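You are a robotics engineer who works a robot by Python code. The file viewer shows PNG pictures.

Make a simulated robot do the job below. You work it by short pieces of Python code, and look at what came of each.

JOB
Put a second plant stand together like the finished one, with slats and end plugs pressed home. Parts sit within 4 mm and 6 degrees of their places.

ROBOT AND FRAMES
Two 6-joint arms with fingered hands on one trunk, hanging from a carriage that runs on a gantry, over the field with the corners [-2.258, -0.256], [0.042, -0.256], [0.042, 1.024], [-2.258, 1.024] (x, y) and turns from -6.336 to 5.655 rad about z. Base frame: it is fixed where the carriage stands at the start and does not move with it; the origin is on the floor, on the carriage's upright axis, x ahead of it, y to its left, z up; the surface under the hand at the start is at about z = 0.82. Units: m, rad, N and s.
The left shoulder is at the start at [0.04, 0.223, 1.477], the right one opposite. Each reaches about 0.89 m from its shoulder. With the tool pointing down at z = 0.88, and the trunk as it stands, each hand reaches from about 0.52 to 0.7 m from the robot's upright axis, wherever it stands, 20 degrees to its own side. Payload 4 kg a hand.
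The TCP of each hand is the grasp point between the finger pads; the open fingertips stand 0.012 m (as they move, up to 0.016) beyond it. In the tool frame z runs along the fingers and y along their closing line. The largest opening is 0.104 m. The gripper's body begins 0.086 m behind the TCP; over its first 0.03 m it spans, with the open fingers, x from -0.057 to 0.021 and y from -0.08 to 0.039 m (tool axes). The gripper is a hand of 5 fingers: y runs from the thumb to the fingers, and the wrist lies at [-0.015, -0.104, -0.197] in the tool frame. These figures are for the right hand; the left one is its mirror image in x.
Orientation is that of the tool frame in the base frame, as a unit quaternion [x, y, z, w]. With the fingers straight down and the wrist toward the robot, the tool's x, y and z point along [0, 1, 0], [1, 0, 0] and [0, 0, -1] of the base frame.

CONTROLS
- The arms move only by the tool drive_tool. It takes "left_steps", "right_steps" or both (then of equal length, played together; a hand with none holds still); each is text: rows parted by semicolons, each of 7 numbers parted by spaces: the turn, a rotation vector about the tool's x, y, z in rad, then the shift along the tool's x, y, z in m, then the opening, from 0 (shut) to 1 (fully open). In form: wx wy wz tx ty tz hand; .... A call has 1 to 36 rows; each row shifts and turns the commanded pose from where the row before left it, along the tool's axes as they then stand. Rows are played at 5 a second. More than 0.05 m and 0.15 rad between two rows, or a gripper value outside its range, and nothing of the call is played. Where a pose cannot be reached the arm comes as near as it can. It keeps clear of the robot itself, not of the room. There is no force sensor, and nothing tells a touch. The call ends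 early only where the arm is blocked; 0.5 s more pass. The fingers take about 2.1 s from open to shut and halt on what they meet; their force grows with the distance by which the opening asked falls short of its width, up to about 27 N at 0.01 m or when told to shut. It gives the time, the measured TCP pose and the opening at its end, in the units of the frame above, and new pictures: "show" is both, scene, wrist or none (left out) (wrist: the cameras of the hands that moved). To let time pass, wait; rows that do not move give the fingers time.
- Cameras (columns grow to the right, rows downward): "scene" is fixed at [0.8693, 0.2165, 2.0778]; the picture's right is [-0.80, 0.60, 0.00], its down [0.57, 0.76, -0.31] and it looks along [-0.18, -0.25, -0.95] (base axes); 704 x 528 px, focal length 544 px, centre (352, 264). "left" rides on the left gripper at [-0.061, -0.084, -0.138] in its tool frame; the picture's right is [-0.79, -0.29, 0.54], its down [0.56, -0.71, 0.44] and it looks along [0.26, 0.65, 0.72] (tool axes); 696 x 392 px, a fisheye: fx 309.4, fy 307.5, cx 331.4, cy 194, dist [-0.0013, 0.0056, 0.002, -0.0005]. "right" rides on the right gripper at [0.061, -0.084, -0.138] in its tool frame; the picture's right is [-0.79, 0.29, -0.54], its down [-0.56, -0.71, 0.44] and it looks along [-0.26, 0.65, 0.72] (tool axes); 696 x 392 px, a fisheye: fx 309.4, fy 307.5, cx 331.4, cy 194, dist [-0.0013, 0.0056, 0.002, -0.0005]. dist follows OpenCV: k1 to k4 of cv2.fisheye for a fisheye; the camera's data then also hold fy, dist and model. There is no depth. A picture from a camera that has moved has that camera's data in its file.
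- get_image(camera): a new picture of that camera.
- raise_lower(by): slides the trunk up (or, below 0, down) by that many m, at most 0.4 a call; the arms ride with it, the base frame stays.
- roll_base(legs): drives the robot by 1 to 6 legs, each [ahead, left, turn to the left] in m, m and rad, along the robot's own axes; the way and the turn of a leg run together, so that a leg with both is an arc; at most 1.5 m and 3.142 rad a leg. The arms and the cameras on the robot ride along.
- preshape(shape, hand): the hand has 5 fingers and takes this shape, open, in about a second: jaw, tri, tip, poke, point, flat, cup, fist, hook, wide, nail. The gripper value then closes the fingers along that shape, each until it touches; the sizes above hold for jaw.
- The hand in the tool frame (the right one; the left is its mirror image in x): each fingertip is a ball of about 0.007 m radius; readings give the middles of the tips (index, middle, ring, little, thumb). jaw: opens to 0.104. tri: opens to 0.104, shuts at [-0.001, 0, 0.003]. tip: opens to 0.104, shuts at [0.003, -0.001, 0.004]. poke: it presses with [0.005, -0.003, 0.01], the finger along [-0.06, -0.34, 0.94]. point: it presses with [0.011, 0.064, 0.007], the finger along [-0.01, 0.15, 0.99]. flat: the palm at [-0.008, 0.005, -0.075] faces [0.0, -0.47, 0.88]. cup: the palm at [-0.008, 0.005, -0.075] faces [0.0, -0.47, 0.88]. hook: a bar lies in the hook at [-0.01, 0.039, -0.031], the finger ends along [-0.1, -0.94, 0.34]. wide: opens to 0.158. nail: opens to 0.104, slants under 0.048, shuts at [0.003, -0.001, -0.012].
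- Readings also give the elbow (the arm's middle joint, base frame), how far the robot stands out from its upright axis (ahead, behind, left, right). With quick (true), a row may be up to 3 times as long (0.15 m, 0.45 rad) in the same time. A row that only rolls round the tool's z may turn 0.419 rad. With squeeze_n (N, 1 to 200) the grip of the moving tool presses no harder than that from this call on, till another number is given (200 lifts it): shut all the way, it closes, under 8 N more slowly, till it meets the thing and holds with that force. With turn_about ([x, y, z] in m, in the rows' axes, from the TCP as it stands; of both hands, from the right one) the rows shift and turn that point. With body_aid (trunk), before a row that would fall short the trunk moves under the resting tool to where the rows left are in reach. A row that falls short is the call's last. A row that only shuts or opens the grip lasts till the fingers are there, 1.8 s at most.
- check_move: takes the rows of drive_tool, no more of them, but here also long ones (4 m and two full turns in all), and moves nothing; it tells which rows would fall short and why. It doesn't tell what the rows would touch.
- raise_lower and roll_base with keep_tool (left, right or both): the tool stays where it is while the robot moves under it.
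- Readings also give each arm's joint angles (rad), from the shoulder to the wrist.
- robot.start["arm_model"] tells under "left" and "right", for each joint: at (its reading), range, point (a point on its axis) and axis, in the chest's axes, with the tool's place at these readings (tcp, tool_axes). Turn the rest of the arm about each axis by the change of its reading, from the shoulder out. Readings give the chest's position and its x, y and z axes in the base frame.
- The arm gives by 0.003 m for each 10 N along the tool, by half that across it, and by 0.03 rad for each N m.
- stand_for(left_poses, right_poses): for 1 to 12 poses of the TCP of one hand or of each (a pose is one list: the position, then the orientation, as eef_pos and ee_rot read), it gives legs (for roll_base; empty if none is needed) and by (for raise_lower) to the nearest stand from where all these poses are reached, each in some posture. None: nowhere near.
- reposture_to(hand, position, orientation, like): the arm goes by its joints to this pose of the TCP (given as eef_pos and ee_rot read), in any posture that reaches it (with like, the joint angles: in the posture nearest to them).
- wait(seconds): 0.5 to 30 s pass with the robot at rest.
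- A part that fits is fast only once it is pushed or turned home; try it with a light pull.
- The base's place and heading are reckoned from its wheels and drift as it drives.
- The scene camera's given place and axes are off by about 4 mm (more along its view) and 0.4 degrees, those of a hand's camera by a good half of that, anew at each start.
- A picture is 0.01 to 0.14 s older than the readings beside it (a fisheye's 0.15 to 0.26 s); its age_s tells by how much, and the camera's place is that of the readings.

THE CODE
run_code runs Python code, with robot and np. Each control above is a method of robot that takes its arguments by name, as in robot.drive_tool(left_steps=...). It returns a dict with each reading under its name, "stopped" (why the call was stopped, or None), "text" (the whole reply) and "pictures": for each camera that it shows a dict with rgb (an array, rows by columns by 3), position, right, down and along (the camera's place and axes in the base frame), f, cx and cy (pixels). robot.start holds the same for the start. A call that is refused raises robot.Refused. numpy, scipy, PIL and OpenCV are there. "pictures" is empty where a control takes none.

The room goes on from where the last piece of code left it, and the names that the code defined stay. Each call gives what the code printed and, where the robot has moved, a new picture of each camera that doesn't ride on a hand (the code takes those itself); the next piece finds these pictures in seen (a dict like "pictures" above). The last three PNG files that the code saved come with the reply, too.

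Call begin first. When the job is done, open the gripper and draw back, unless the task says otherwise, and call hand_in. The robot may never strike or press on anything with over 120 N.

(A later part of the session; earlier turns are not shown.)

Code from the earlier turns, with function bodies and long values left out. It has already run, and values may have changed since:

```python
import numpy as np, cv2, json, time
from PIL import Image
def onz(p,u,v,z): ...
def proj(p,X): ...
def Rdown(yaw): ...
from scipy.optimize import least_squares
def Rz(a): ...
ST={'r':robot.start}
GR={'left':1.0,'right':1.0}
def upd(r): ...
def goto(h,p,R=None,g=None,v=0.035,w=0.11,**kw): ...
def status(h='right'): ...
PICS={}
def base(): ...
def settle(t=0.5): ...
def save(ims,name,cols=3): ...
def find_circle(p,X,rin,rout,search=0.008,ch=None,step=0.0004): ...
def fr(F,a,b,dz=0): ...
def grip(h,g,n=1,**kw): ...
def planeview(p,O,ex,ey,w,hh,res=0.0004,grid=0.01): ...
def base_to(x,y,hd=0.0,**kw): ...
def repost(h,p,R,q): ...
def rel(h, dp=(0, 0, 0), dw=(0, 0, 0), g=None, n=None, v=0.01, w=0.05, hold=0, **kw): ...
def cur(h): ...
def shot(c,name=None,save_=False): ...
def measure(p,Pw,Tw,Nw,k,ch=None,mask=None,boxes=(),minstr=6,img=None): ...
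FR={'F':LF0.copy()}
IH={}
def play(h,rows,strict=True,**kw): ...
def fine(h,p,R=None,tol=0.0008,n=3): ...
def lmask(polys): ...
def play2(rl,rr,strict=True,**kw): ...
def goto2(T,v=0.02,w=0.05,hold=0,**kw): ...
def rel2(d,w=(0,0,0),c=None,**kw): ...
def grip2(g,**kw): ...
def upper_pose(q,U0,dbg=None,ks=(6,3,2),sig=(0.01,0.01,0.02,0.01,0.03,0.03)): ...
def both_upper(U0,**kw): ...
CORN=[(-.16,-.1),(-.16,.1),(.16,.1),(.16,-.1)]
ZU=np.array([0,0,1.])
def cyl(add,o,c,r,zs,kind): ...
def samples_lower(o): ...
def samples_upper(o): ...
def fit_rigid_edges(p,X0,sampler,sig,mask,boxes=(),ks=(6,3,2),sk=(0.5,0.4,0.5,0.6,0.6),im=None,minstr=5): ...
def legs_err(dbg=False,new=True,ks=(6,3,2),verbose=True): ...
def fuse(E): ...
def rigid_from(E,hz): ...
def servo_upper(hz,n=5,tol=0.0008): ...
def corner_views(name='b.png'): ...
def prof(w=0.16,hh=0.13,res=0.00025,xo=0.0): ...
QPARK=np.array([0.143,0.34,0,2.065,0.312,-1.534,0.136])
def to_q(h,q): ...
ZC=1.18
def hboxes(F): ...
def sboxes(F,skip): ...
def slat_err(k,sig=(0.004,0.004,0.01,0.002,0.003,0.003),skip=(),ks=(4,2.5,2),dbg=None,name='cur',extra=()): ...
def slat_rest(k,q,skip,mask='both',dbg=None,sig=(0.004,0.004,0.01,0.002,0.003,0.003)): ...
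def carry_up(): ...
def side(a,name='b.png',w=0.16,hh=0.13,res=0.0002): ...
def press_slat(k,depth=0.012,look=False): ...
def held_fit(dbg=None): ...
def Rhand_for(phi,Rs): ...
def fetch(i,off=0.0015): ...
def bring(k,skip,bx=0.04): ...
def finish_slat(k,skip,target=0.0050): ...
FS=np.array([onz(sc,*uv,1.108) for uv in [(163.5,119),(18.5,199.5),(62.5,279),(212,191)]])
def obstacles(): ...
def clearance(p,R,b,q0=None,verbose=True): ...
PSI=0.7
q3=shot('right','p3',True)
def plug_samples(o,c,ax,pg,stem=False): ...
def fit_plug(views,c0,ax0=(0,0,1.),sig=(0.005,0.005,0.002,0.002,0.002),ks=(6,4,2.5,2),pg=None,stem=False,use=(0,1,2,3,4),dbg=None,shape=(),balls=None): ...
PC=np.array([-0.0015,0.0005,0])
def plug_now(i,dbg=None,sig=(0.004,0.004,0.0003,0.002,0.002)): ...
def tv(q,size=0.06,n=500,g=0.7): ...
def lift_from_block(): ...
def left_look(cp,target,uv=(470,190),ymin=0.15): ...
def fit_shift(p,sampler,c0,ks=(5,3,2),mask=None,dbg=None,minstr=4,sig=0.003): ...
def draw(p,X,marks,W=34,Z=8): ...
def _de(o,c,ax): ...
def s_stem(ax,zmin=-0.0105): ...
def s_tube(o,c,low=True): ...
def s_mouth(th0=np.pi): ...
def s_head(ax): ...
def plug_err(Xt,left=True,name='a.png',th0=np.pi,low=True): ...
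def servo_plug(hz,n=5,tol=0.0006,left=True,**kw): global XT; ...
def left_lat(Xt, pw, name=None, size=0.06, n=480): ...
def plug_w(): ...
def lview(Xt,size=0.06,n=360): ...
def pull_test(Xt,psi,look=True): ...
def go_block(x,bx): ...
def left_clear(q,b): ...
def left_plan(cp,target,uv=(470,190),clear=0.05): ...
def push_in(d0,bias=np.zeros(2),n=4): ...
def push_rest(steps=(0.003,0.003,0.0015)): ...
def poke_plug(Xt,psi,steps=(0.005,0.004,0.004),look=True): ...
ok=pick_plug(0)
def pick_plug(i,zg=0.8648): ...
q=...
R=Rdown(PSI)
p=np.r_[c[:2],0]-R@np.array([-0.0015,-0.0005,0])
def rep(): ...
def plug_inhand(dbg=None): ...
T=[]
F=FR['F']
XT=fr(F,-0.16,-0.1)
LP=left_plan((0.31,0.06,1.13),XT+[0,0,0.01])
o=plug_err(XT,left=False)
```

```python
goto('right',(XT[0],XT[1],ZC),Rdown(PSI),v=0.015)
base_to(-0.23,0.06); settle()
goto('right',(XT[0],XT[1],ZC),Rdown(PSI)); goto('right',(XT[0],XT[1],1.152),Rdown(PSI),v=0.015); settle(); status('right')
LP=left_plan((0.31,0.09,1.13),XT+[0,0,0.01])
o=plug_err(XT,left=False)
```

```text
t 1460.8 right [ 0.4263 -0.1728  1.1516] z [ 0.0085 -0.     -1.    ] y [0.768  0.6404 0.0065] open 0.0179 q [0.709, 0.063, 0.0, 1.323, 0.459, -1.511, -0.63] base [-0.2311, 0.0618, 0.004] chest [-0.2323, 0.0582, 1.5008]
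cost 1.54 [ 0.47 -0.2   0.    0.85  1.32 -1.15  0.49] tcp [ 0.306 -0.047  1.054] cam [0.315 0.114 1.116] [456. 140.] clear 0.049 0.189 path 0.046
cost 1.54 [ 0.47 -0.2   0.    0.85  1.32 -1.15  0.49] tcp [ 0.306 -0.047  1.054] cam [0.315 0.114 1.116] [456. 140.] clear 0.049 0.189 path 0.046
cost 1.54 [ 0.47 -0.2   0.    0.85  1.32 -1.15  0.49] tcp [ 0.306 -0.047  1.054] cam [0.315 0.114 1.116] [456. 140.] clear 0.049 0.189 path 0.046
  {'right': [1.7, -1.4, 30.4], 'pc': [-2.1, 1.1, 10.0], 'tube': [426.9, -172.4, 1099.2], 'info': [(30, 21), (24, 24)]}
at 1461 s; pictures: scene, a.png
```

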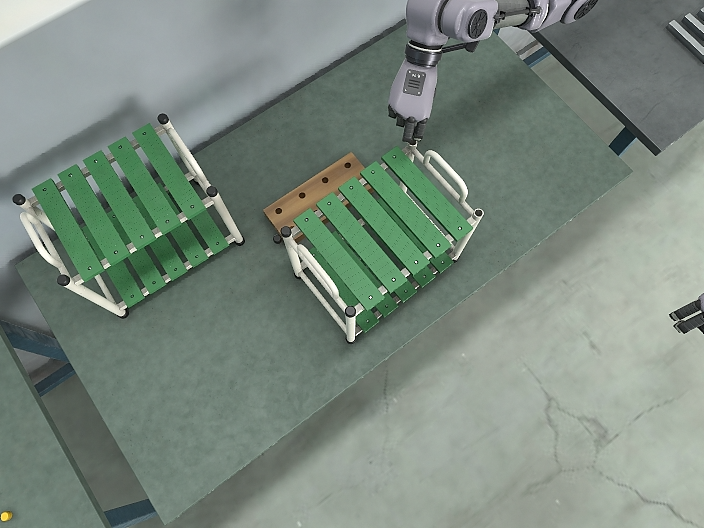

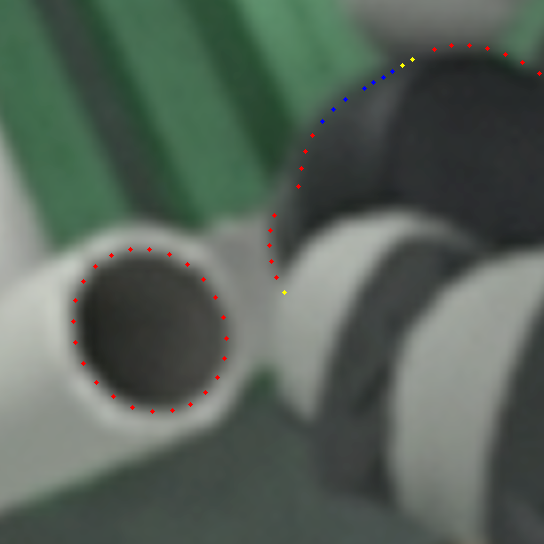

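```python
_,q,p,R=LP[0][:4]; repost('left',p,R,q); settle(); status('left')
IH['pc'][:2]=o['pc'][:2]; XT=o['tube']
servo_plug(0.016,n=4,tol=0.001,left=False,th0=2.0); T=[lview(XT+[0,0,0.01],0.06,600)]
ok=servo_plug(0.0045,n=8,tol=0.0006,left=False,th0=1.2); print(ok)
T.append(lview(XT,0.05,600)); save(T,'b.png',2); print(PICS['cl']['position'])
```

```text
t 1464.3 left [ 0.3063 -0.0467  1.0538] z [-0.2354 -0.9405  0.2449] y [ 0.7383 -0.337  -0.5843] open 0.0357 q [0.475, -0.201, 0.0, 0.855, 1.316, -1.15, 0.489] base [-0.2311, 0.0618, 0.004] chest [-0.2323, 0.0582, 1.5008]
  {'right': [1.9, -1.5, 30.4], 'pc': [-2.1, 1.0, 10.0], 'tube': [426.7, -172.3, 1099.2], 'info': [(29, 20), (24, 24)]}
  {'right': [0.5, 1.2, 15.6], 'pc': [-1.5, 0.9, 10.0], 'tube': [426.1, -172.9, 1099.2], 'info': [(24, 14), (22, 19)]}
  {'right': [-0.2, -0.0, 15.1], 'pc': [-1.5, 0.8, 10.0], 'tube': [425.6, -173.0, 1099.2], 'info': [(23, 14), (21, 19)]}
  {'right': [-0.2, -0.1, 15.1], 'pc': [-1.5, 0.8, 10.0], 'tube': [425.7, -172.9, 1099.2], 'info': [(23, 17), (24, 22)]}
  {'right': [-1.4, -0.2, 6.6], 'pc': [-1.5, 0.9, 10.0], 'tube': [426.8, -171.8, 1099.2], 'info': [(26, 16), (19, 18)]}
  {'right': [0.9, 0.6, 3.6], 'pc': [-1.6, 1.0, 10.0], 'tube': [425.5, -172.4, 1099.2], 'info': [(26, 16), (19, 16)]}
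  {'right': [-1.2, -0.0, 4.3], 'pc': [-1.6, 0.9, 10.0], 'tube': [426.5, -172.2, 1099.2], 'info': [(26, 18), (17, 15)]}
  {'right': [1.3, 0.0, 3.3], 'pc': [-1.6, 1.0, 10.0], 'tube': [425.6, -172.5, 1099.2], 'info': [(27, 17), (20, 17)]}
  {'right': [0.3, -0.5, 4.3], 'pc': [-1.5, 1.0, 10.0], 'tube': [425.9, -172.5, 1099.2], 'info': [(27, 14), (20, 18)]}
  {'right': [0.5, 0.4, 4.7], 'pc': [-1.0, 1.1, 10.0], 'tube': [425.4, -172.1, 1099.2], 'info': [(25, 19), (17, 15)]}
  {'right': [0.6, 0.5, 4.7], 'pc': [-1.2, 1.1, 10.0], 'tube': [425.5, -172.4, 1099.2], 'info': [(26, 16), (19, 14)]}
False
[0.3153 0.1141 1.1163]
at 1474 s; pictures: scene, a.png, b.png
```

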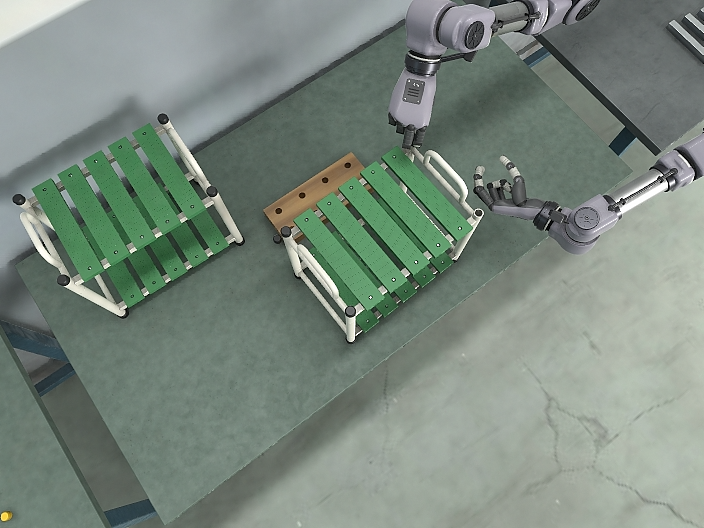

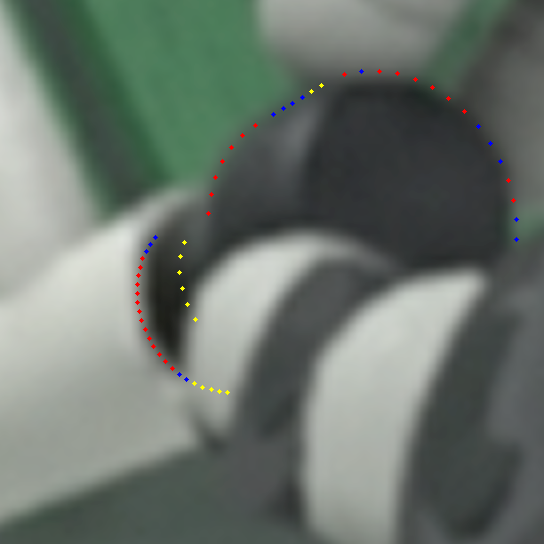

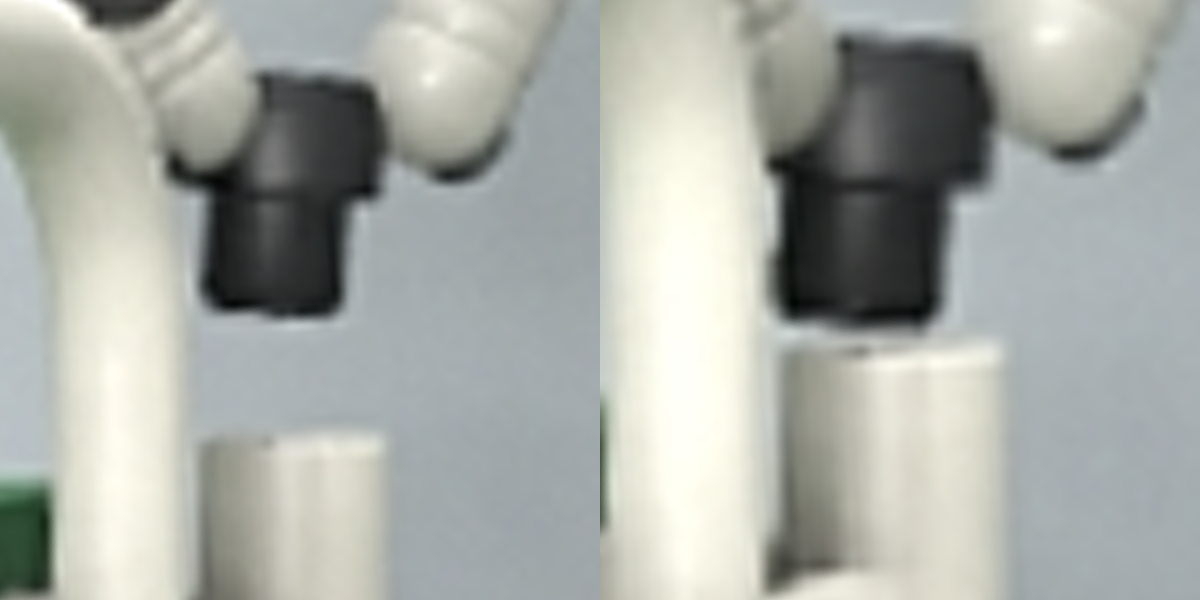

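```python
def s_side(ax):
    def f(o,c):
        A=[]; d,e=_de(o,c,ax)
        for s in (-1,1):
            for z in np.linspace(-0.0105,-0.002,8): A.append((c+ax*z+s*0.007*e,ax,s*e))
        for z in np.linspace(0.001,0.004,3): A.append((c+ax*z+0.0102*e,ax,e))
        up=((o-(c-ax*0.012))@ax)>0
        for th in np.linspace(-0.9,0.9,9):
            n=np.cos(th)*d*(1 if up else -1)+np.sin(th)*e; A.append((c-ax*0.012+0.0064*n,np.cross(ax,n),-ax))
        for th in np.linspace(-0.2,0.8,5):
            n=np.cos(th)*d*(-1 if ((o-c-ax*0.012)@ax)>0 else 1)+np.sin(th)*e; A.append((c+ax*0.012+0.008*n,np.cross(ax,n),ax))
        return [np.array(v) for v in zip(*A)]
    return f
def plug_joint(low=False,th0=2.0,name='a.png',fix_ax=False):
    global XT
    q=shot('right','cur'); ql=shot('left','cl'); mr=[]; ml=[]
    tr,Et,i2=fit_shift(q,s_mouth(th0),XT,dbg=mr); o=q['position']; tz=o+(tr-o)*(ZTU-o[2])/(tr[2]-o[2])
    tl,Etl,i4=fit_shift(ql,lambda o,c:s_tube(o,c,low),tz,dbg=ml); ql=dict(ql); ql['position']=ql['position']-(tl-tz)
    c0=q['tcp']+q['R']@IH['pc']; a0=q['R']@IH['pax']; u=np.cross([0,1.,0],a0); u/=np.linalg.norm(u); v=np.cross(a0,u); x=np.zeros(5)
    def pose_(x): a=a0+x[3]*u+x[4]*v; return c0+x[:3],a/np.linalg.norm(a)
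    V=((q,s_head,2.5),(ql,s_side,4))
    for k in (4,2.5,2):
        c,ax=pose_(x); dat=[]
        for p,S_,ms in V:
            Pw,Tt,Nn=S_(ax)(p['position'],c); m,n,ok,st=measure(p,Pw,Tt,Nn,k,minstr=ms); dat.append((m,n,ok))
        def rs(x):
            c,ax=pose_(x); return [((proj(p,S_(ax)(p['position'],c)[0])-m)*n).sum(1) for (p,S_,_),(m,n,ok) in zip(V,dat)]
        def f(x):
            r=np.concatenate([rr[d[2]] for rr,d in zip(rs(x),dat)])/0.4; sc=max(1.0,k/2)
            return np.r_[np.sign(r)*sc*np.sqrt(np.log1p((r/sc)**2)),x/np.array([0.003]*3+[0.002 if fix_ax else 0.06]*2)]
        s=least_squares(f,x,x_scale=0.001,max_nfev=20); x=s.x
    c,ax=pose_(x); r=rs(x)
    mr.append((proj(q,s_head(ax)(q['position'],c)[0]),dat[0][2],r[0])); ml.append((proj(ql,s_side(ax)(ql['position'],c)[0]),dat[1][2],r[1]))
    save([draw(q,(c+tz)/2,mr),draw(ql,(c+tz)/2,ml)],name,2)
    IH['pc']=(c-q['tcp'])@q['R']; IH['pax']=ax@q['R']; XT=tz; tip=c-ax*0.012-tz
    print(' tip',np.round(tip*1000,1),'axis',np.round(ax,3),'pc',np.round(IH['pc']*1000,1),'left shift',np.round((tl-tz)*1000,1),i2,i4,np.round(np.sqrt(np.diag(np.linalg.inv(s.jac.T@s.jac))),4))
    return tip,ax
ZTU=1.0997
IH['pc'][2]=0.0118
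rel('right',(0,0,0.018),v=0.005); settle()
tip,ax=plug_joint(); tip,ax=plug_joint()
```

```text
tip [ 0.8 -1.9 19.3] axis [-0.023  0.09   0.996] pc [-2.4  2.  12.4] left shift [1.4 0.5 1.8] (24, 23) (10, 9) [0.0001 0.0001 0.0002 0.0191 0.0206]
 tip [ 0.6 -1.9 19.3] axis [-0.011  0.095  0.995] pc [-2.3  2.  12.3] left shift [1.5 0.5 1.8] (24, 23) (10, 9) [0.0001 0.0001 0.0001 0.0165 0.0174]
at 1476 s; pictures: scene, a.png
```

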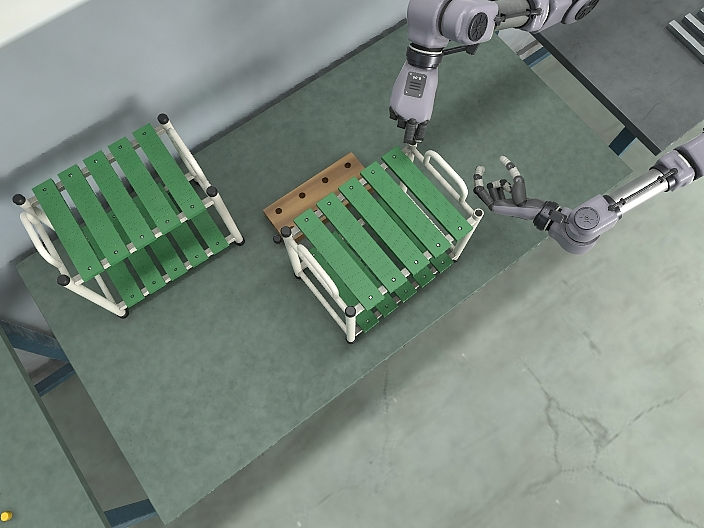

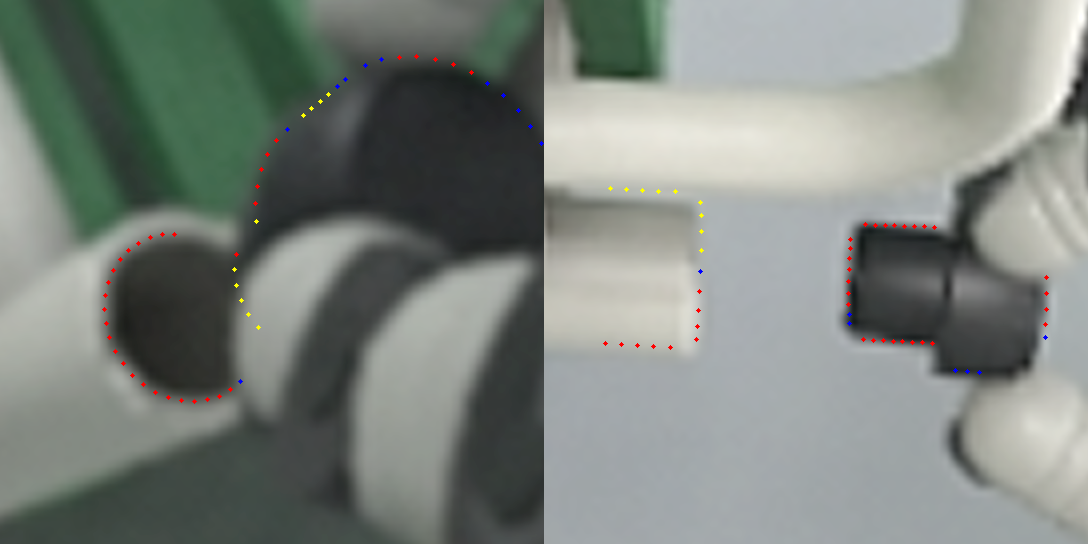

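```python
IH['pax']=np.array([0,-0.055,-1.]); IH['pax']/=np.linalg.norm(IH['pax']); IH['pc']=np.array([-0.0017,0.002,0.0115])
p,R=cur('right'); ax=R@IH['pax']; w=np.cross(ax,ZU); rel('right',(0,0,0),w); settle(); print(cur('right')[1]@IH['pax'])
XT[2]=1.0992
servo_plug(0.020,n=4,tol=0.001,left=False,th0=2.0); T=[lview(XT+[0,0,0.01],0.06,600)]
Image.fromarray(np.array(Image.open('a.png'))).save('c.png')
ok=servo_plug(0.0045,n=8,tol=0.0006,left=False,th0=1.1); print(ok)
T.append(lview(XT,0.05,600)); save(T,'b.png',2)
```

```text
[-0.0021  0.003   1.    ]
  {'right': [-0.1, -0.1, 21.0], 'pc': [-2.3, 2.4, 11.5], 'tube': [426.7, -173.2, 1099.2], 'info': [(23, 18), (23, 23)]}
  {'right': [-0.2, -0.1, 21.0], 'pc': [-2.1, 2.4, 11.5], 'tube': [426.6, -173.1, 1099.2], 'info': [(21, 17), (24, 24)]}
  {'right': [0.3, -0.1, 5.7], 'pc': [-1.6, 2.5, 11.5], 'tube': [426.1, -172.6, 1099.2], 'info': [(28, 15), (21, 21)]}
True
at 1478 s; pictures: scene, c.png, a.png, b.png
```

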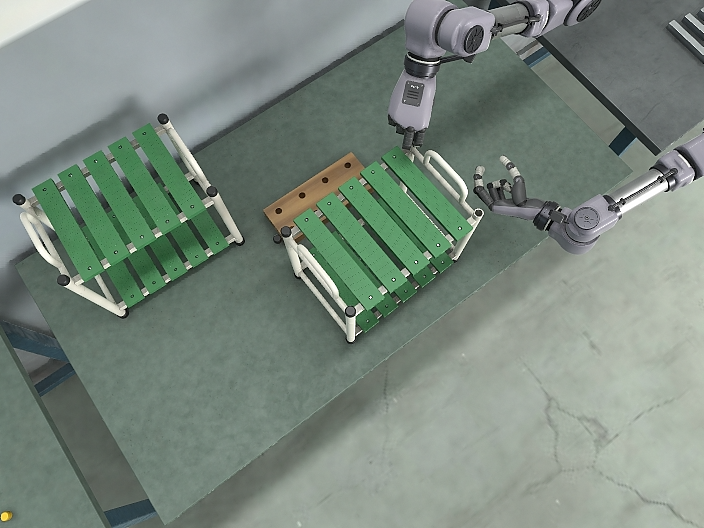

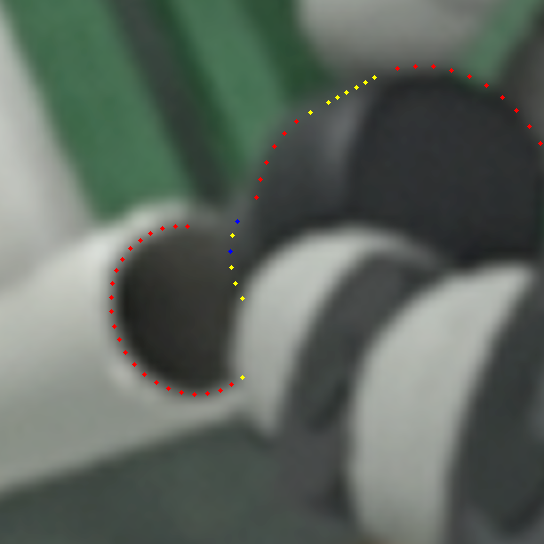

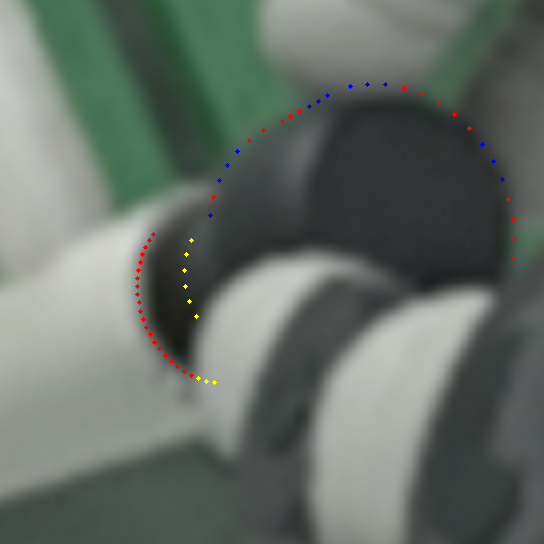

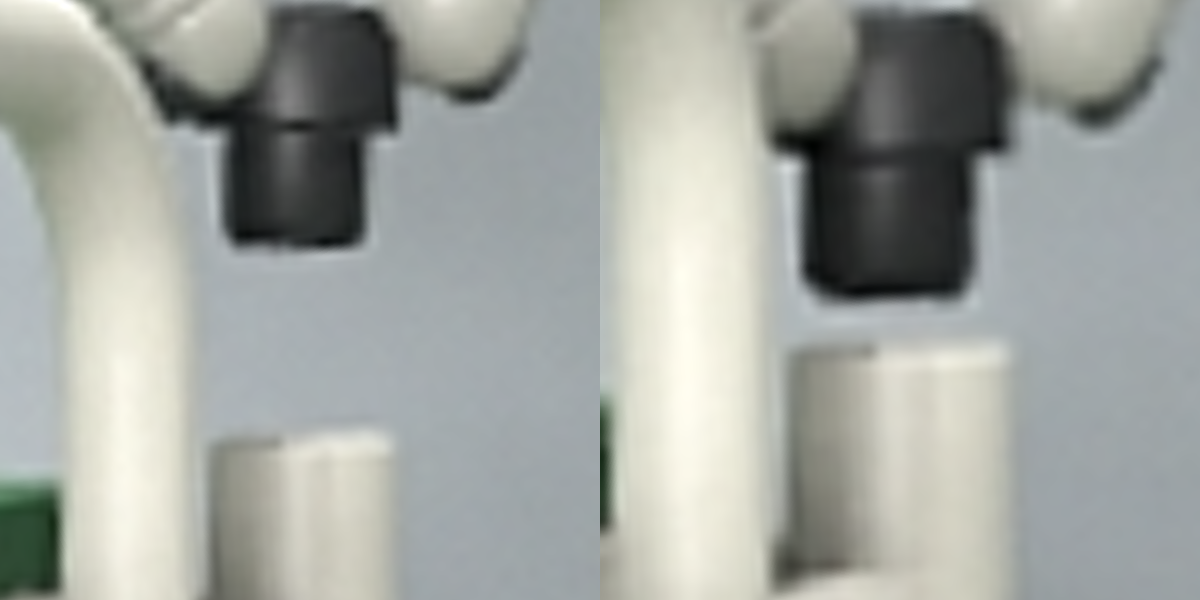

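```python
print(push_in(np.array([-0.001,-0.0001]),bias=np.array([0.0008,0.0001]),n=4))
```

```text
{'right': [-0.7, -0.2, 3.6], 'pc': [-1.5, 2.6, 11.5], 'tube': [425.5, -172.4, 1099.2], 'info': [(24, 15), (18, 16)]}
 lag -0.0 fk [-1.3 -0.1 15.6] 0.0183
  {'right': [-0.5, -0.4, 1.2], 'pc': [-1.5, 2.8, 11.5], 'tube': [425.3, -172.0, 1099.2], 'info': [(29, 13), (17, 15)]}
 lag -0.4 fk [-1.5 -0.2 13.2] 0.0183
  {'right': [-0.6, -0.3, -0.2], 'pc': [-1.5, 2.8, 11.5], 'tube': [426.0, -172.2, 1099.2], 'info': [(30, 18), (16, 16)]}
 lag 0.1 fk [-0.8 -0.2 11.8] 0.0183
  {'right': [-0.3, 0.2, -1.4], 'pc': [-2.1, 2.7, 11.5], 'tube': [426.0, -172.5, 1099.2], 'info': [(31, 21), (16, 16)]}
 lag 0.9 fk [-0.8  0.6 10.6] 0.0178
False
at 1483 s; pictures: scene, b.png
```

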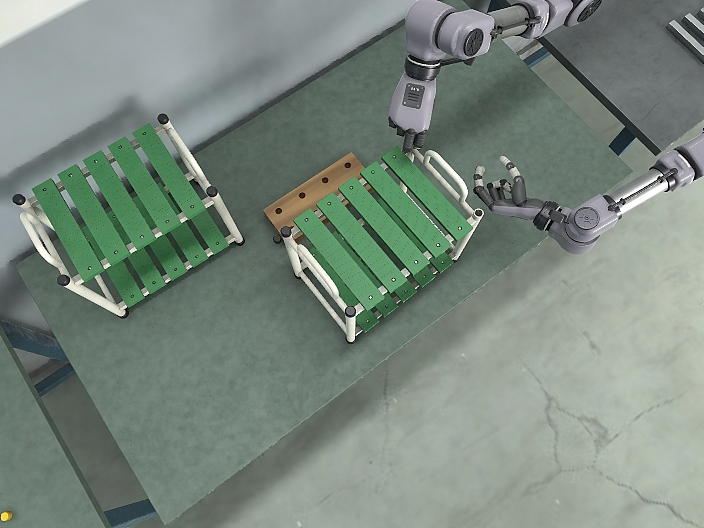

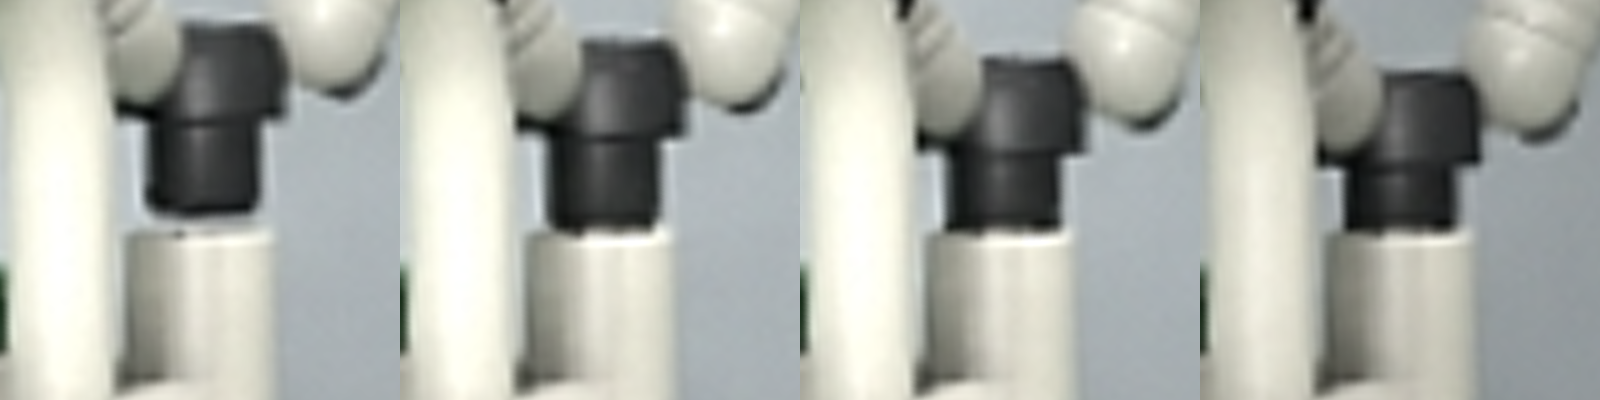

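```python
push_rest(steps=(0.003,0.003,0.0015))
```

```text
lag -0.9 fk [-1.5  0.5  6.7] 0.0167
 lag -1.2 fk [-1.8  0.8  3.4] 0.0166
 lag -0.2 fk [-1.2  0.8  2.9] 0.0187
at 1490 s; pictures: scene, b.png
```

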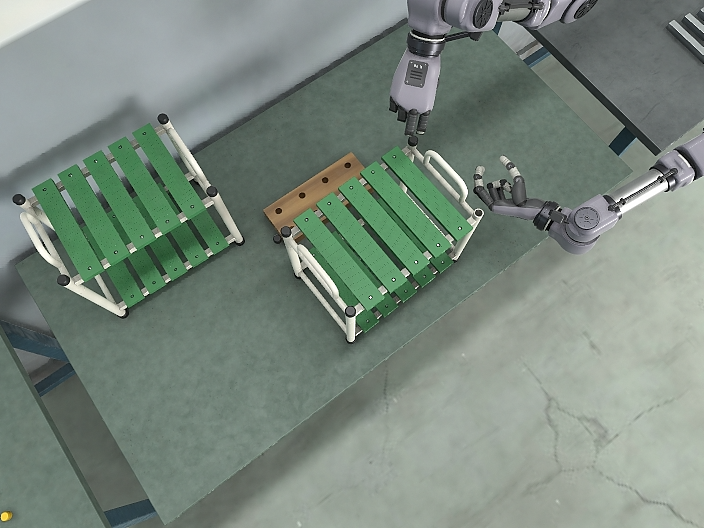

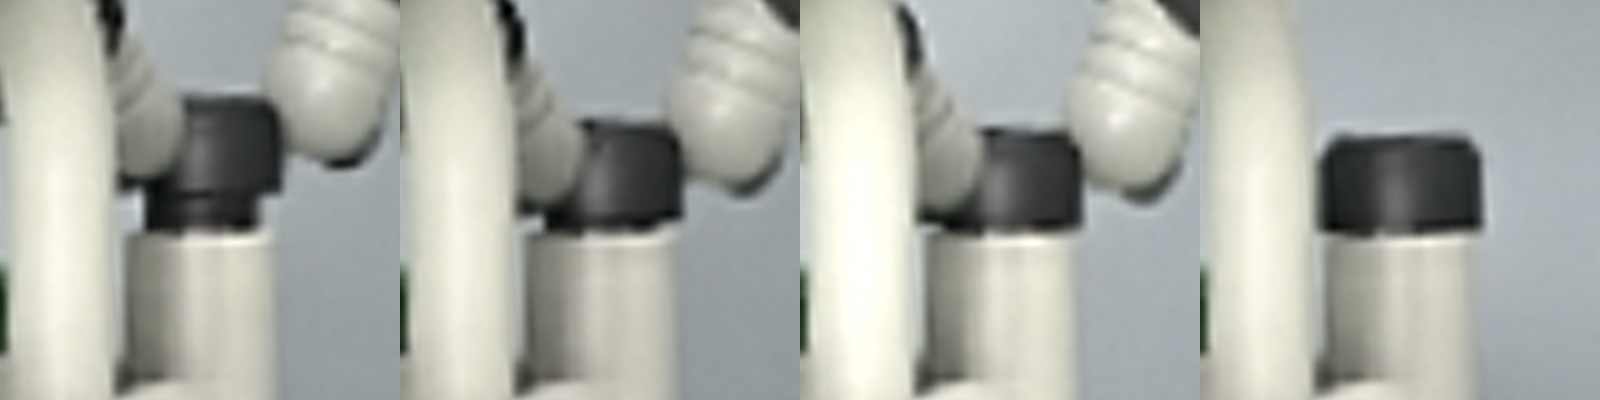

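```python
def pull_test(Xt,psi,look=True):
    R=Rdown(psi); p=Xt+[0,0,0.0090]-R@PC
    goto('right',p+[0,0,0.07],R,v=0.015)
    upd(robot.preshape(shape='tri',hand='right')); GR['right']=1.0; grip('right',0.27)
    fine('right',p+[0,0,0.033],R,tol=0.001); rel('right',(0,0,-0.031),v=0.007); settle(); fine('right',p,R,tol=0.001,n=2)
    grip('right',0.0,squeeze_n=3,n=2); settle(1.0); T=[lview(Xt)] if look else []; print(ST['r']['right_opening'],cur('right')[0]-p)
    for d in (0.0025,0.0025):
        rel('right',(0,0,d),v=0.001); settle(); print(ST['r']['right_opening'],cur('right')[0]-p)
        if look: T.append(lview(Xt))
    grip('right',0.27,squeeze_n=10); rel('right',(0,0,0.02),v=0.007); rel('right',(0,0,0.05),v=0.02); settle()
    if look: T.append(lview(Xt)); save(T,'b.png',4)
XT=np.array([0.4260,-0.1724,1.0992])
poke_plug(XT,PSI)
pull_test(XT,PSI)
```

```text
lag 5.4 mm tip [8.9 7.1 4. ] [ 5.3 -1.   3.1]
  lag 1.3 mm tip [ 7.6  9.4 -5.2] [6.8 1.5 4.2]
  lag -0.6 mm tip [ 7.8  7.9 -9.7] [5.6 0.  2.8]
0.0145 [ 0.0004 -0.0001 -0.0008]
0.0132 [ 0.0008 -0.0006  0.0031]
0.0131 [-0.0003  0.0002  0.0037]
at 1524 s; pictures: scene, a.png, b.png
```

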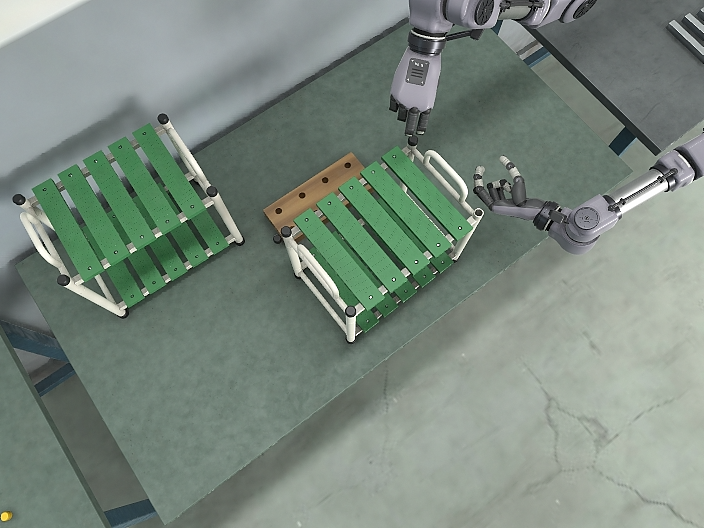

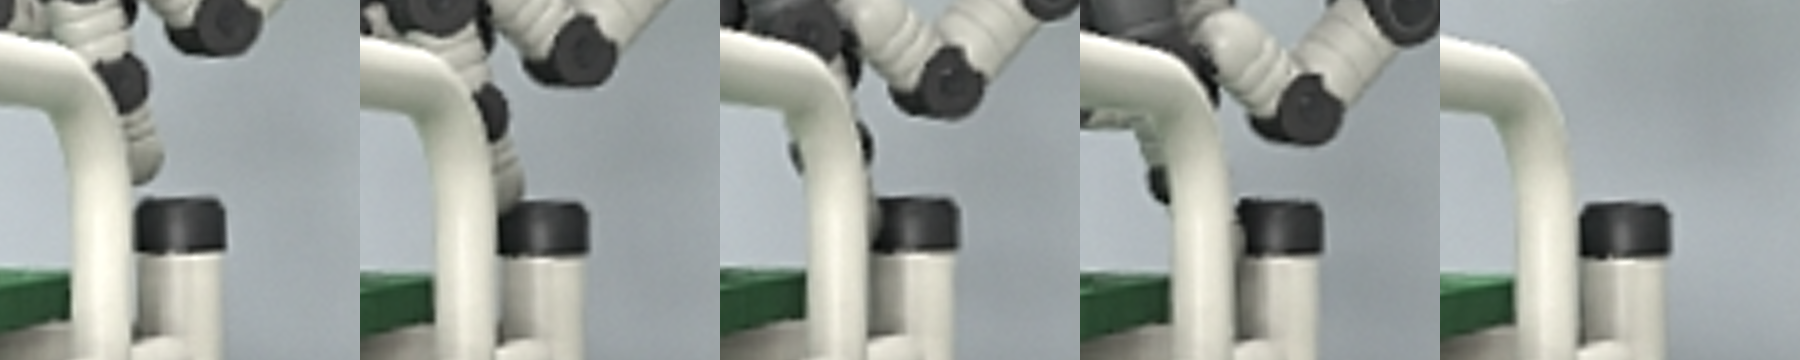

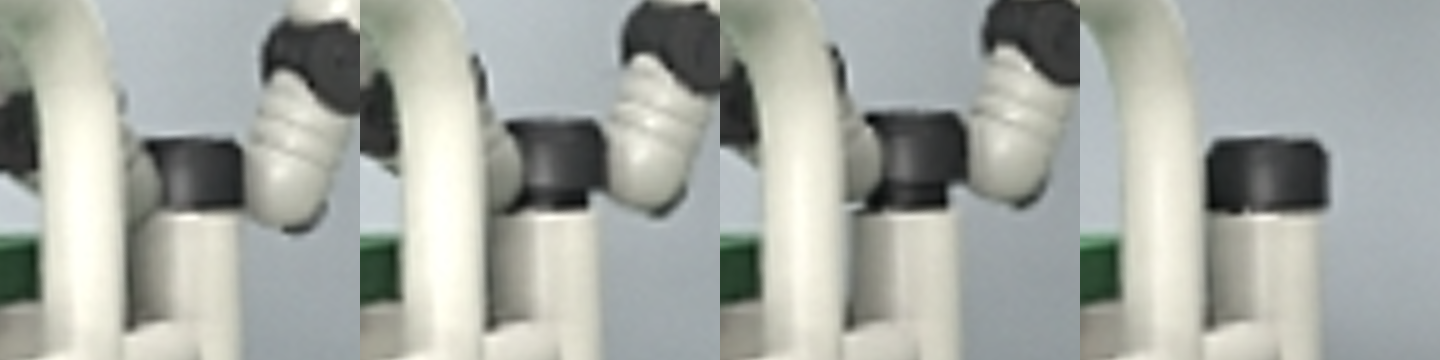

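```python
def poke_plug(Xt,psi,steps=(0.005,0.004,0.004),look=True):
    upd(robot.preshape(shape='poke',hand='right')); GR['right']=1.0; settle(1.5)
    R=Rdown(psi); ft=np.array([0.005,-0.002,0.0026]); top=Xt+[0,0,0.0128]
    p=top+[0,0,0.007]-R@ft
    goto('right',p+[0,0,0.02],R,v=0.015); settle(); fine('right',p+[0,0,0.005],R,tol=0.001); T=[]
    pp,RR=cur('right'); e=pp+RR@np.array(ST['r']['right_fingertips'])[0]-top; print('  aim',np.round(e*1000,1))
    if look: T.append(lview(Xt+[0,0,0.012],0.08))
    if np.linalg.norm(e[:2])>0.003: save(T,'a.png',1); return False
    zc=p[2]; first=True
    for d in steps:
        if first: rel('right',p-[0,0,d]-cur('right')[0],n=4,hold=1); first=False
        else: rel('right',(0,0,-d),n=2,hold=1)
        zc-=d; pp,RR=cur('right'); ft2=np.array(ST['r']['right_fingertips'])[0]; e=pp+RR@ft2-top
        print('  lag %.1f mm'%((pp[2]-zc)*1000),'tip',np.round(e*1000,1),np.round(ft2*1000,1))
        if look: T.append(lview(Xt+[0,0,0.012],0.08))
        if e[2]<0.003: break
    rel('right',(0,0,p[2]-zc+0.01),n=4); rel('right',(0,0,0.04),v=0.02); settle()
    if look: T.append(lview(Xt+[0,0,0.012],0.08)); save(T,'a.png',5)
    return e[2]>0.003
if poke_plug(XT,PSI): pull_test(XT,PSI)
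```

```text
aim [-0.7  2.   9.6]
  lag 4.5 mm tip [1.  1.8 7.4] [ 5.3 -2.2  1.7]
  lag 10.9 mm tip [3.  1.7 9.8] [ 5.3 -2.2  1.7]
  lag 14.7 mm tip [3.3 1.9 9.6] [ 5.3 -2.2  1.7]
0.0148 [0.0008 0.0007 0.0009]
0.0142 [0.0005 0.0006 0.0025]
0.0142 [0.0007 0.0003 0.0051]
at 1556 s; pictures: scene, a.png, b.png
```

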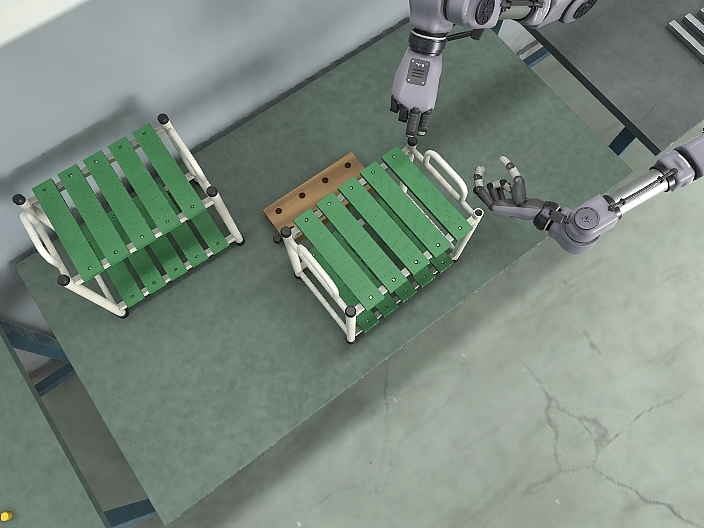

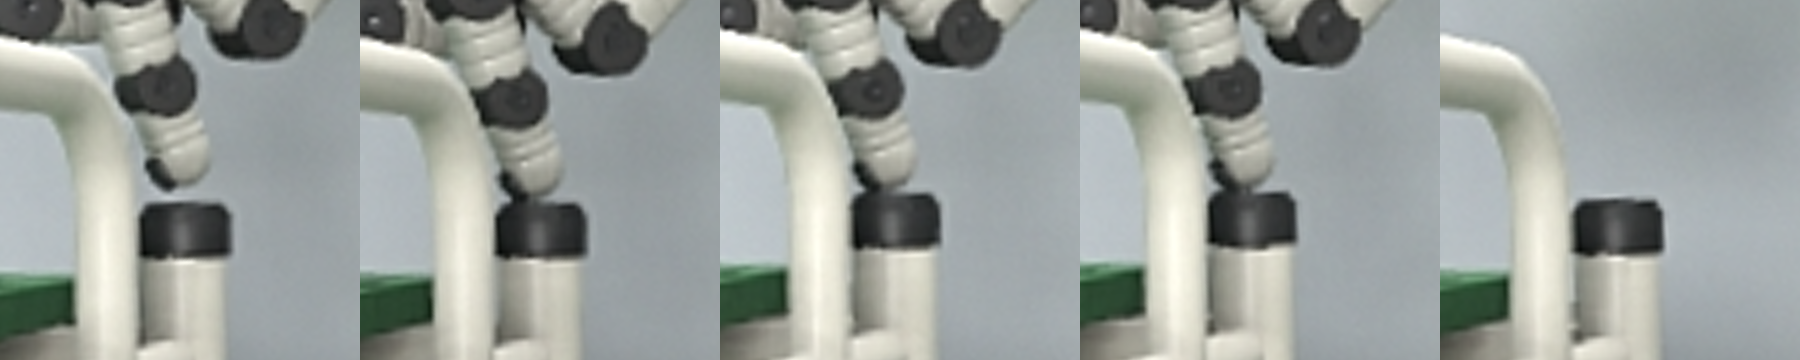

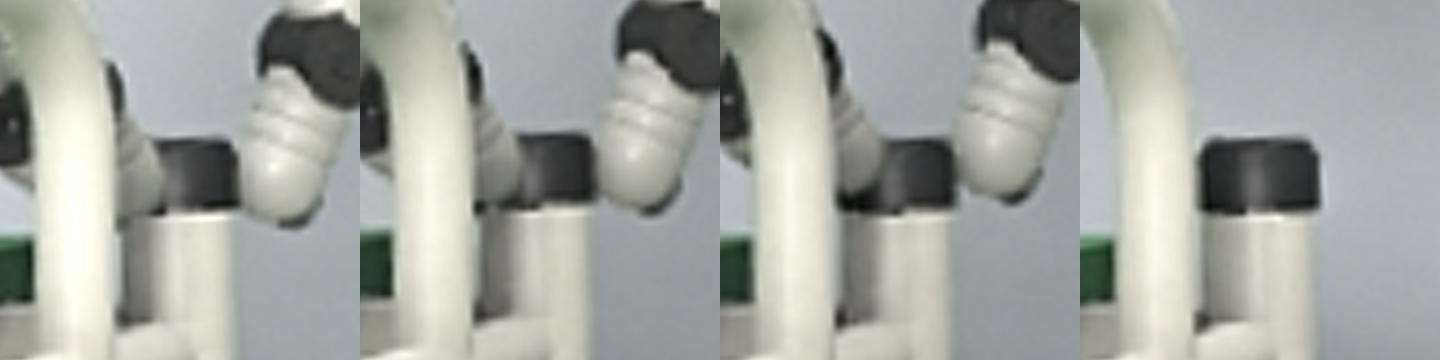

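```python
to_q('left',QPARK)
im=planeview(q3,(0.735,-0.265,0.8448),(0,-1,0),(-1,0,0),0.10,0.08,res=0.0002); im2=planeview(q3,(0.735,-0.265,0.8530),(0,-1,0),(-1,0,0),0.10,0.08,res=0.0002)
sc=shot('scene','sc'); im3=planeview(sc,(0.735,-0.265,0.8448),(0,-1,0),(-1,0,0),0.10,0.08,res=0.0002)
save([im,im2,im3],'a.png',3)
print([np.round(onz(q3,u/2,v/2,0.853),4) for u,v in ((444,322),(590,536),(414,396),(498,524))])
```

```text
[array([ 0.7281, -0.2311,  0.853 ]), array([ 0.7275, -0.3409,  0.853 ]), array([ 0.6976, -0.2552,  0.853 ]), array([ 0.697 , -0.3155,  0.853 ])]
at 1559 s; pictures: scene, a.png
```

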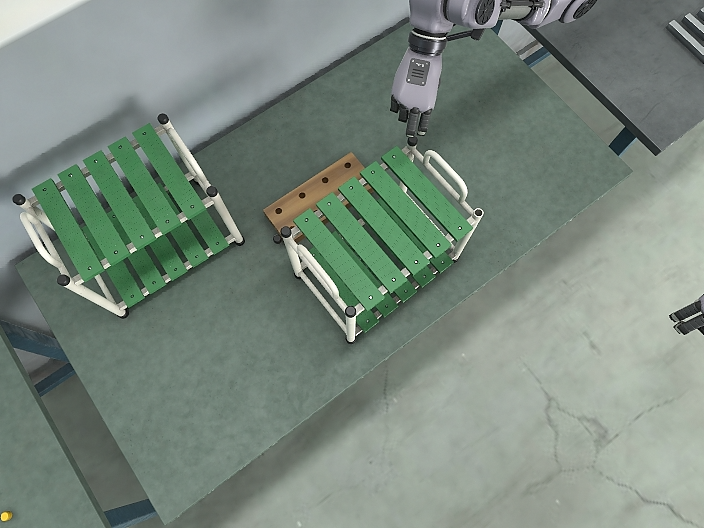

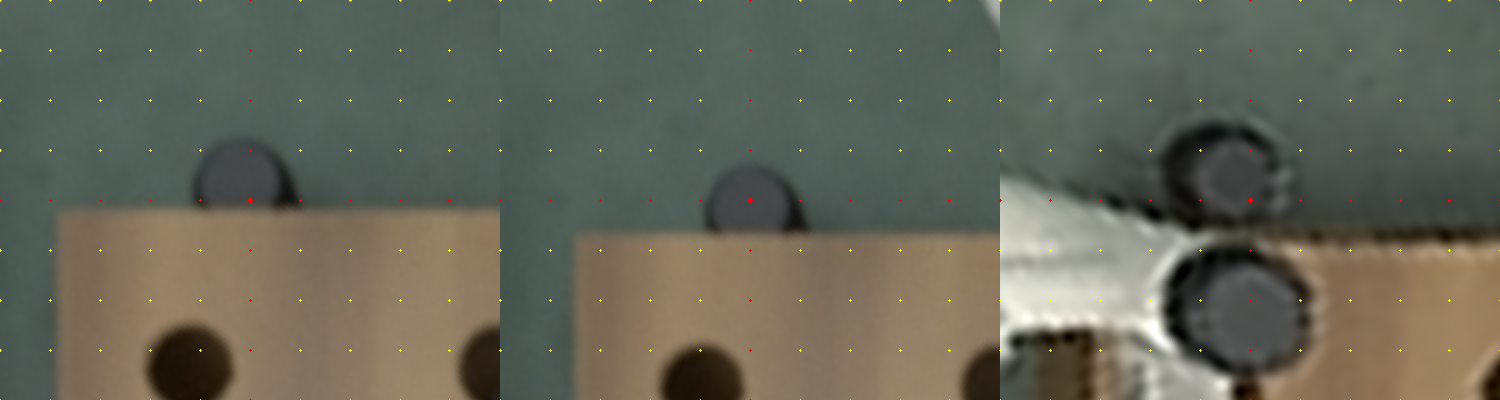

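```python
P4=np.array([0.7395,-0.2622,0.8328])
def obstacles():
    F=FR['F']; out=[]
    for c,yaw,top in ((np.array(F[:2]),F[2],1.112),(FS[:,:2].mean(0),-0.035,1.112)):
        R=Rz(yaw); C=np.array([c[0],c[1],0])
        for z0,z1 in ((0.855,0.884),(1.068,1.096)):
            out.append((C+[0,0,(z0+z1)/2],R,np.array([0.134,0.117,(z1-z0)/2]))); out.append((C+[0,0,z0+0.009],R,np.array([0.166,0.107,0.009])))
        for a,b_ in CORN: out.append((C+R@[a,b_,(0.82+top)/2],R,np.array([0.01,0.01,(top-0.82)/2])))
        for a in (-.16,.16): out.append((C+R@[a,0,1.11],R,np.array([0.006,0.061,0.031])))
    out.append((np.array([0.5,-0.72,1.5]),np.eye(3),np.array([3,0.1,1.5])))
    return out
for nm,P_,psi in (('push',(0.742,-0.297),0.25),('tri',(0.7395,-0.262),0.7),('tip',(0.743,-0.262),1.30)):
    b_=(0.04,-0.08,0.4,1.38); print(nm)
    for z in (0.843,0.90,0.96,1.05): clearance((P_[0],P_[1],z),Rdown(psi),b_)
```

```text
push
  err 0.0000 marg 0.80 sv 0.095 q [ 0.3   0.39  0.    1.18  0.37 -0.87  0.01] elbow [ 0.33 -0.34  1.09] [('palm2', 8, 15), ('mid', 11, 15), ('little', 22, 15)]
  err 0.0000 marg 0.85 sv 0.111 q [ 0.28  0.45  0.    1.38  0.38 -1.03  0.08] elbow [ 0.33 -0.36  1.09] [('palm2', 8, 15), ('mid', 11, 15), ('little', 22, 15)]
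  err 0.0000 marg 0.82 sv 0.117 q [ 0.29  0.51  0.    1.54  0.42 -1.19  0.14] elbow [ 0.33 -0.38  1.1 ] [('palm2', 8, 15), ('mid', 11, 15), ('little', 22, 15)]
  err 0.0000 marg 0.61 sv 0.097 q [ 0.36  0.6   0.    1.7   0.49 -1.4   0.21] elbow [ 0.36 -0.4   1.12] [('mid', 11, 15), ('palm2', 14, 15), ('little', 22, 15)]
tri
  err 0.0000 marg 0.81 sv 0.082 q [ 0.39  0.41  0.    1.11  0.72 -0.97 -0.59] elbow [ 0.35 -0.34  1.1 ] [('little', 20, 15), ('palm2', 22, 15), ('little2', 30, 15)]
  err 0.0000 marg 0.86 sv 0.098 q [ 0.36  0.46  0.    1.31  0.71 -1.11 -0.46] elbow [ 0.35 -0.36  1.1 ] [('little', 20, 15), ('palm2', 22, 15), ('little2', 30, 15)]
  err 0.0000 marg 0.77 sv 0.107 q [ 0.36  0.52  0.    1.47  0.72 -1.24 -0.36] elbow [ 0.35 -0.38  1.11] [('little', 20, 15), ('palm2', 22, 15), ('little2', 30, 15)]
  err 0.0000 marg 0.58 sv 0.098 q [ 0.43  0.6   0.    1.64  0.78 -1.42 -0.23] elbow [ 0.37 -0.39  1.13] [('little', 20, 15), ('palm2', 27, 15), ('little2', 30, 15)]
tip
  err 0.0008 marg 0.31 sv 0.000 q [ 0.86  0.43  0.    0.35  0.97 -1.18 -1.57] elbow [ 0.46 -0.3   1.2 ] [('palm', 12, 15), ('wrist', 13, 13), ('flange', 18, 15)]
  err 0.0000 marg 0.64 sv 0.056 q [ 0.63  0.49  0.    0.91  0.99 -1.37 -1.24] elbow [ 0.41 -0.34  1.15] [('wrist', 7, 18), ('palm', 12, 15), ('flange', 18, 15)]
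  err 0.0000 marg 0.52 sv 0.073 q [ 0.59  0.54  0.    1.14  1.02 -1.48 -1.08] elbow [ 0.41 -0.36  1.15] [('wrist', 9, 18), ('palm', 12, 15), ('flange', 18, 15)]
  err 0.0000 marg 0.37 sv 0.082 q [ 0.64  0.61  0.    1.33  1.08 -1.63 -0.91] elbow [ 0.42 -0.38  1.17] [('palm', 24, 15), ('little2', 27, 15), ('palm2', 36, 15)]
at 1559 s; pictures: none, as the robot has not moved
```

```python
go_block(0.487,-0.05); status('right')
q=shot('right','blk'); HB=[find_circle(q,(x_,y_,0.853),0.006,0.0105)[0] for x_,y_ in ((0.486,-0.257),(0.486,-0.317),(0.556,-0.257),(0.556,-0.317))]; print(np.round(HB,4))
upd(robot.preshape(shape='poke',hand='right')); GR['right']=1.0; settle(1.5)
R=Rdown(PSI); ft=np.array([0.005,-0.002,0.0026]); ph=HB[0]-R@ft
goto('right',ph+[0,0,0.03],R,v=0.015); settle(); fine('right',ph+[0,0,0.014],R,tol=0.001)
pp,RR=cur('right'); print(pp+RR@np.array(ST['r']['right_fingertips'])[0]-HB[0])
shot('right','blk2',True);
```

```text
goto off by [-0.0019 -0.0022  0.0027] 0.007979582129383994
t 1568.5 right [ 0.4871 -0.2923  0.9283] z [ 0.0016  0.0041 -1.    ] y [0.7672 0.6414 0.0039] open 0.0313 q [0.258, 0.22, 0.0, 1.679, 0.621, -1.412, -0.63] base [-0.05, -0.0201, -0.004] chest [-0.0473, -0.0158, 1.3822]
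[[ 0.4877 -0.2561  0.853 ]
 [ 0.4873 -0.3162  0.853 ]
 [ 0.5564 -0.2601  0.853 ]
 [ 0.5489 -0.3119  0.853 ]]
[ 0.0012 -0.0003  0.0132]
at 1577 s; pictures: scene, blk2.png
```

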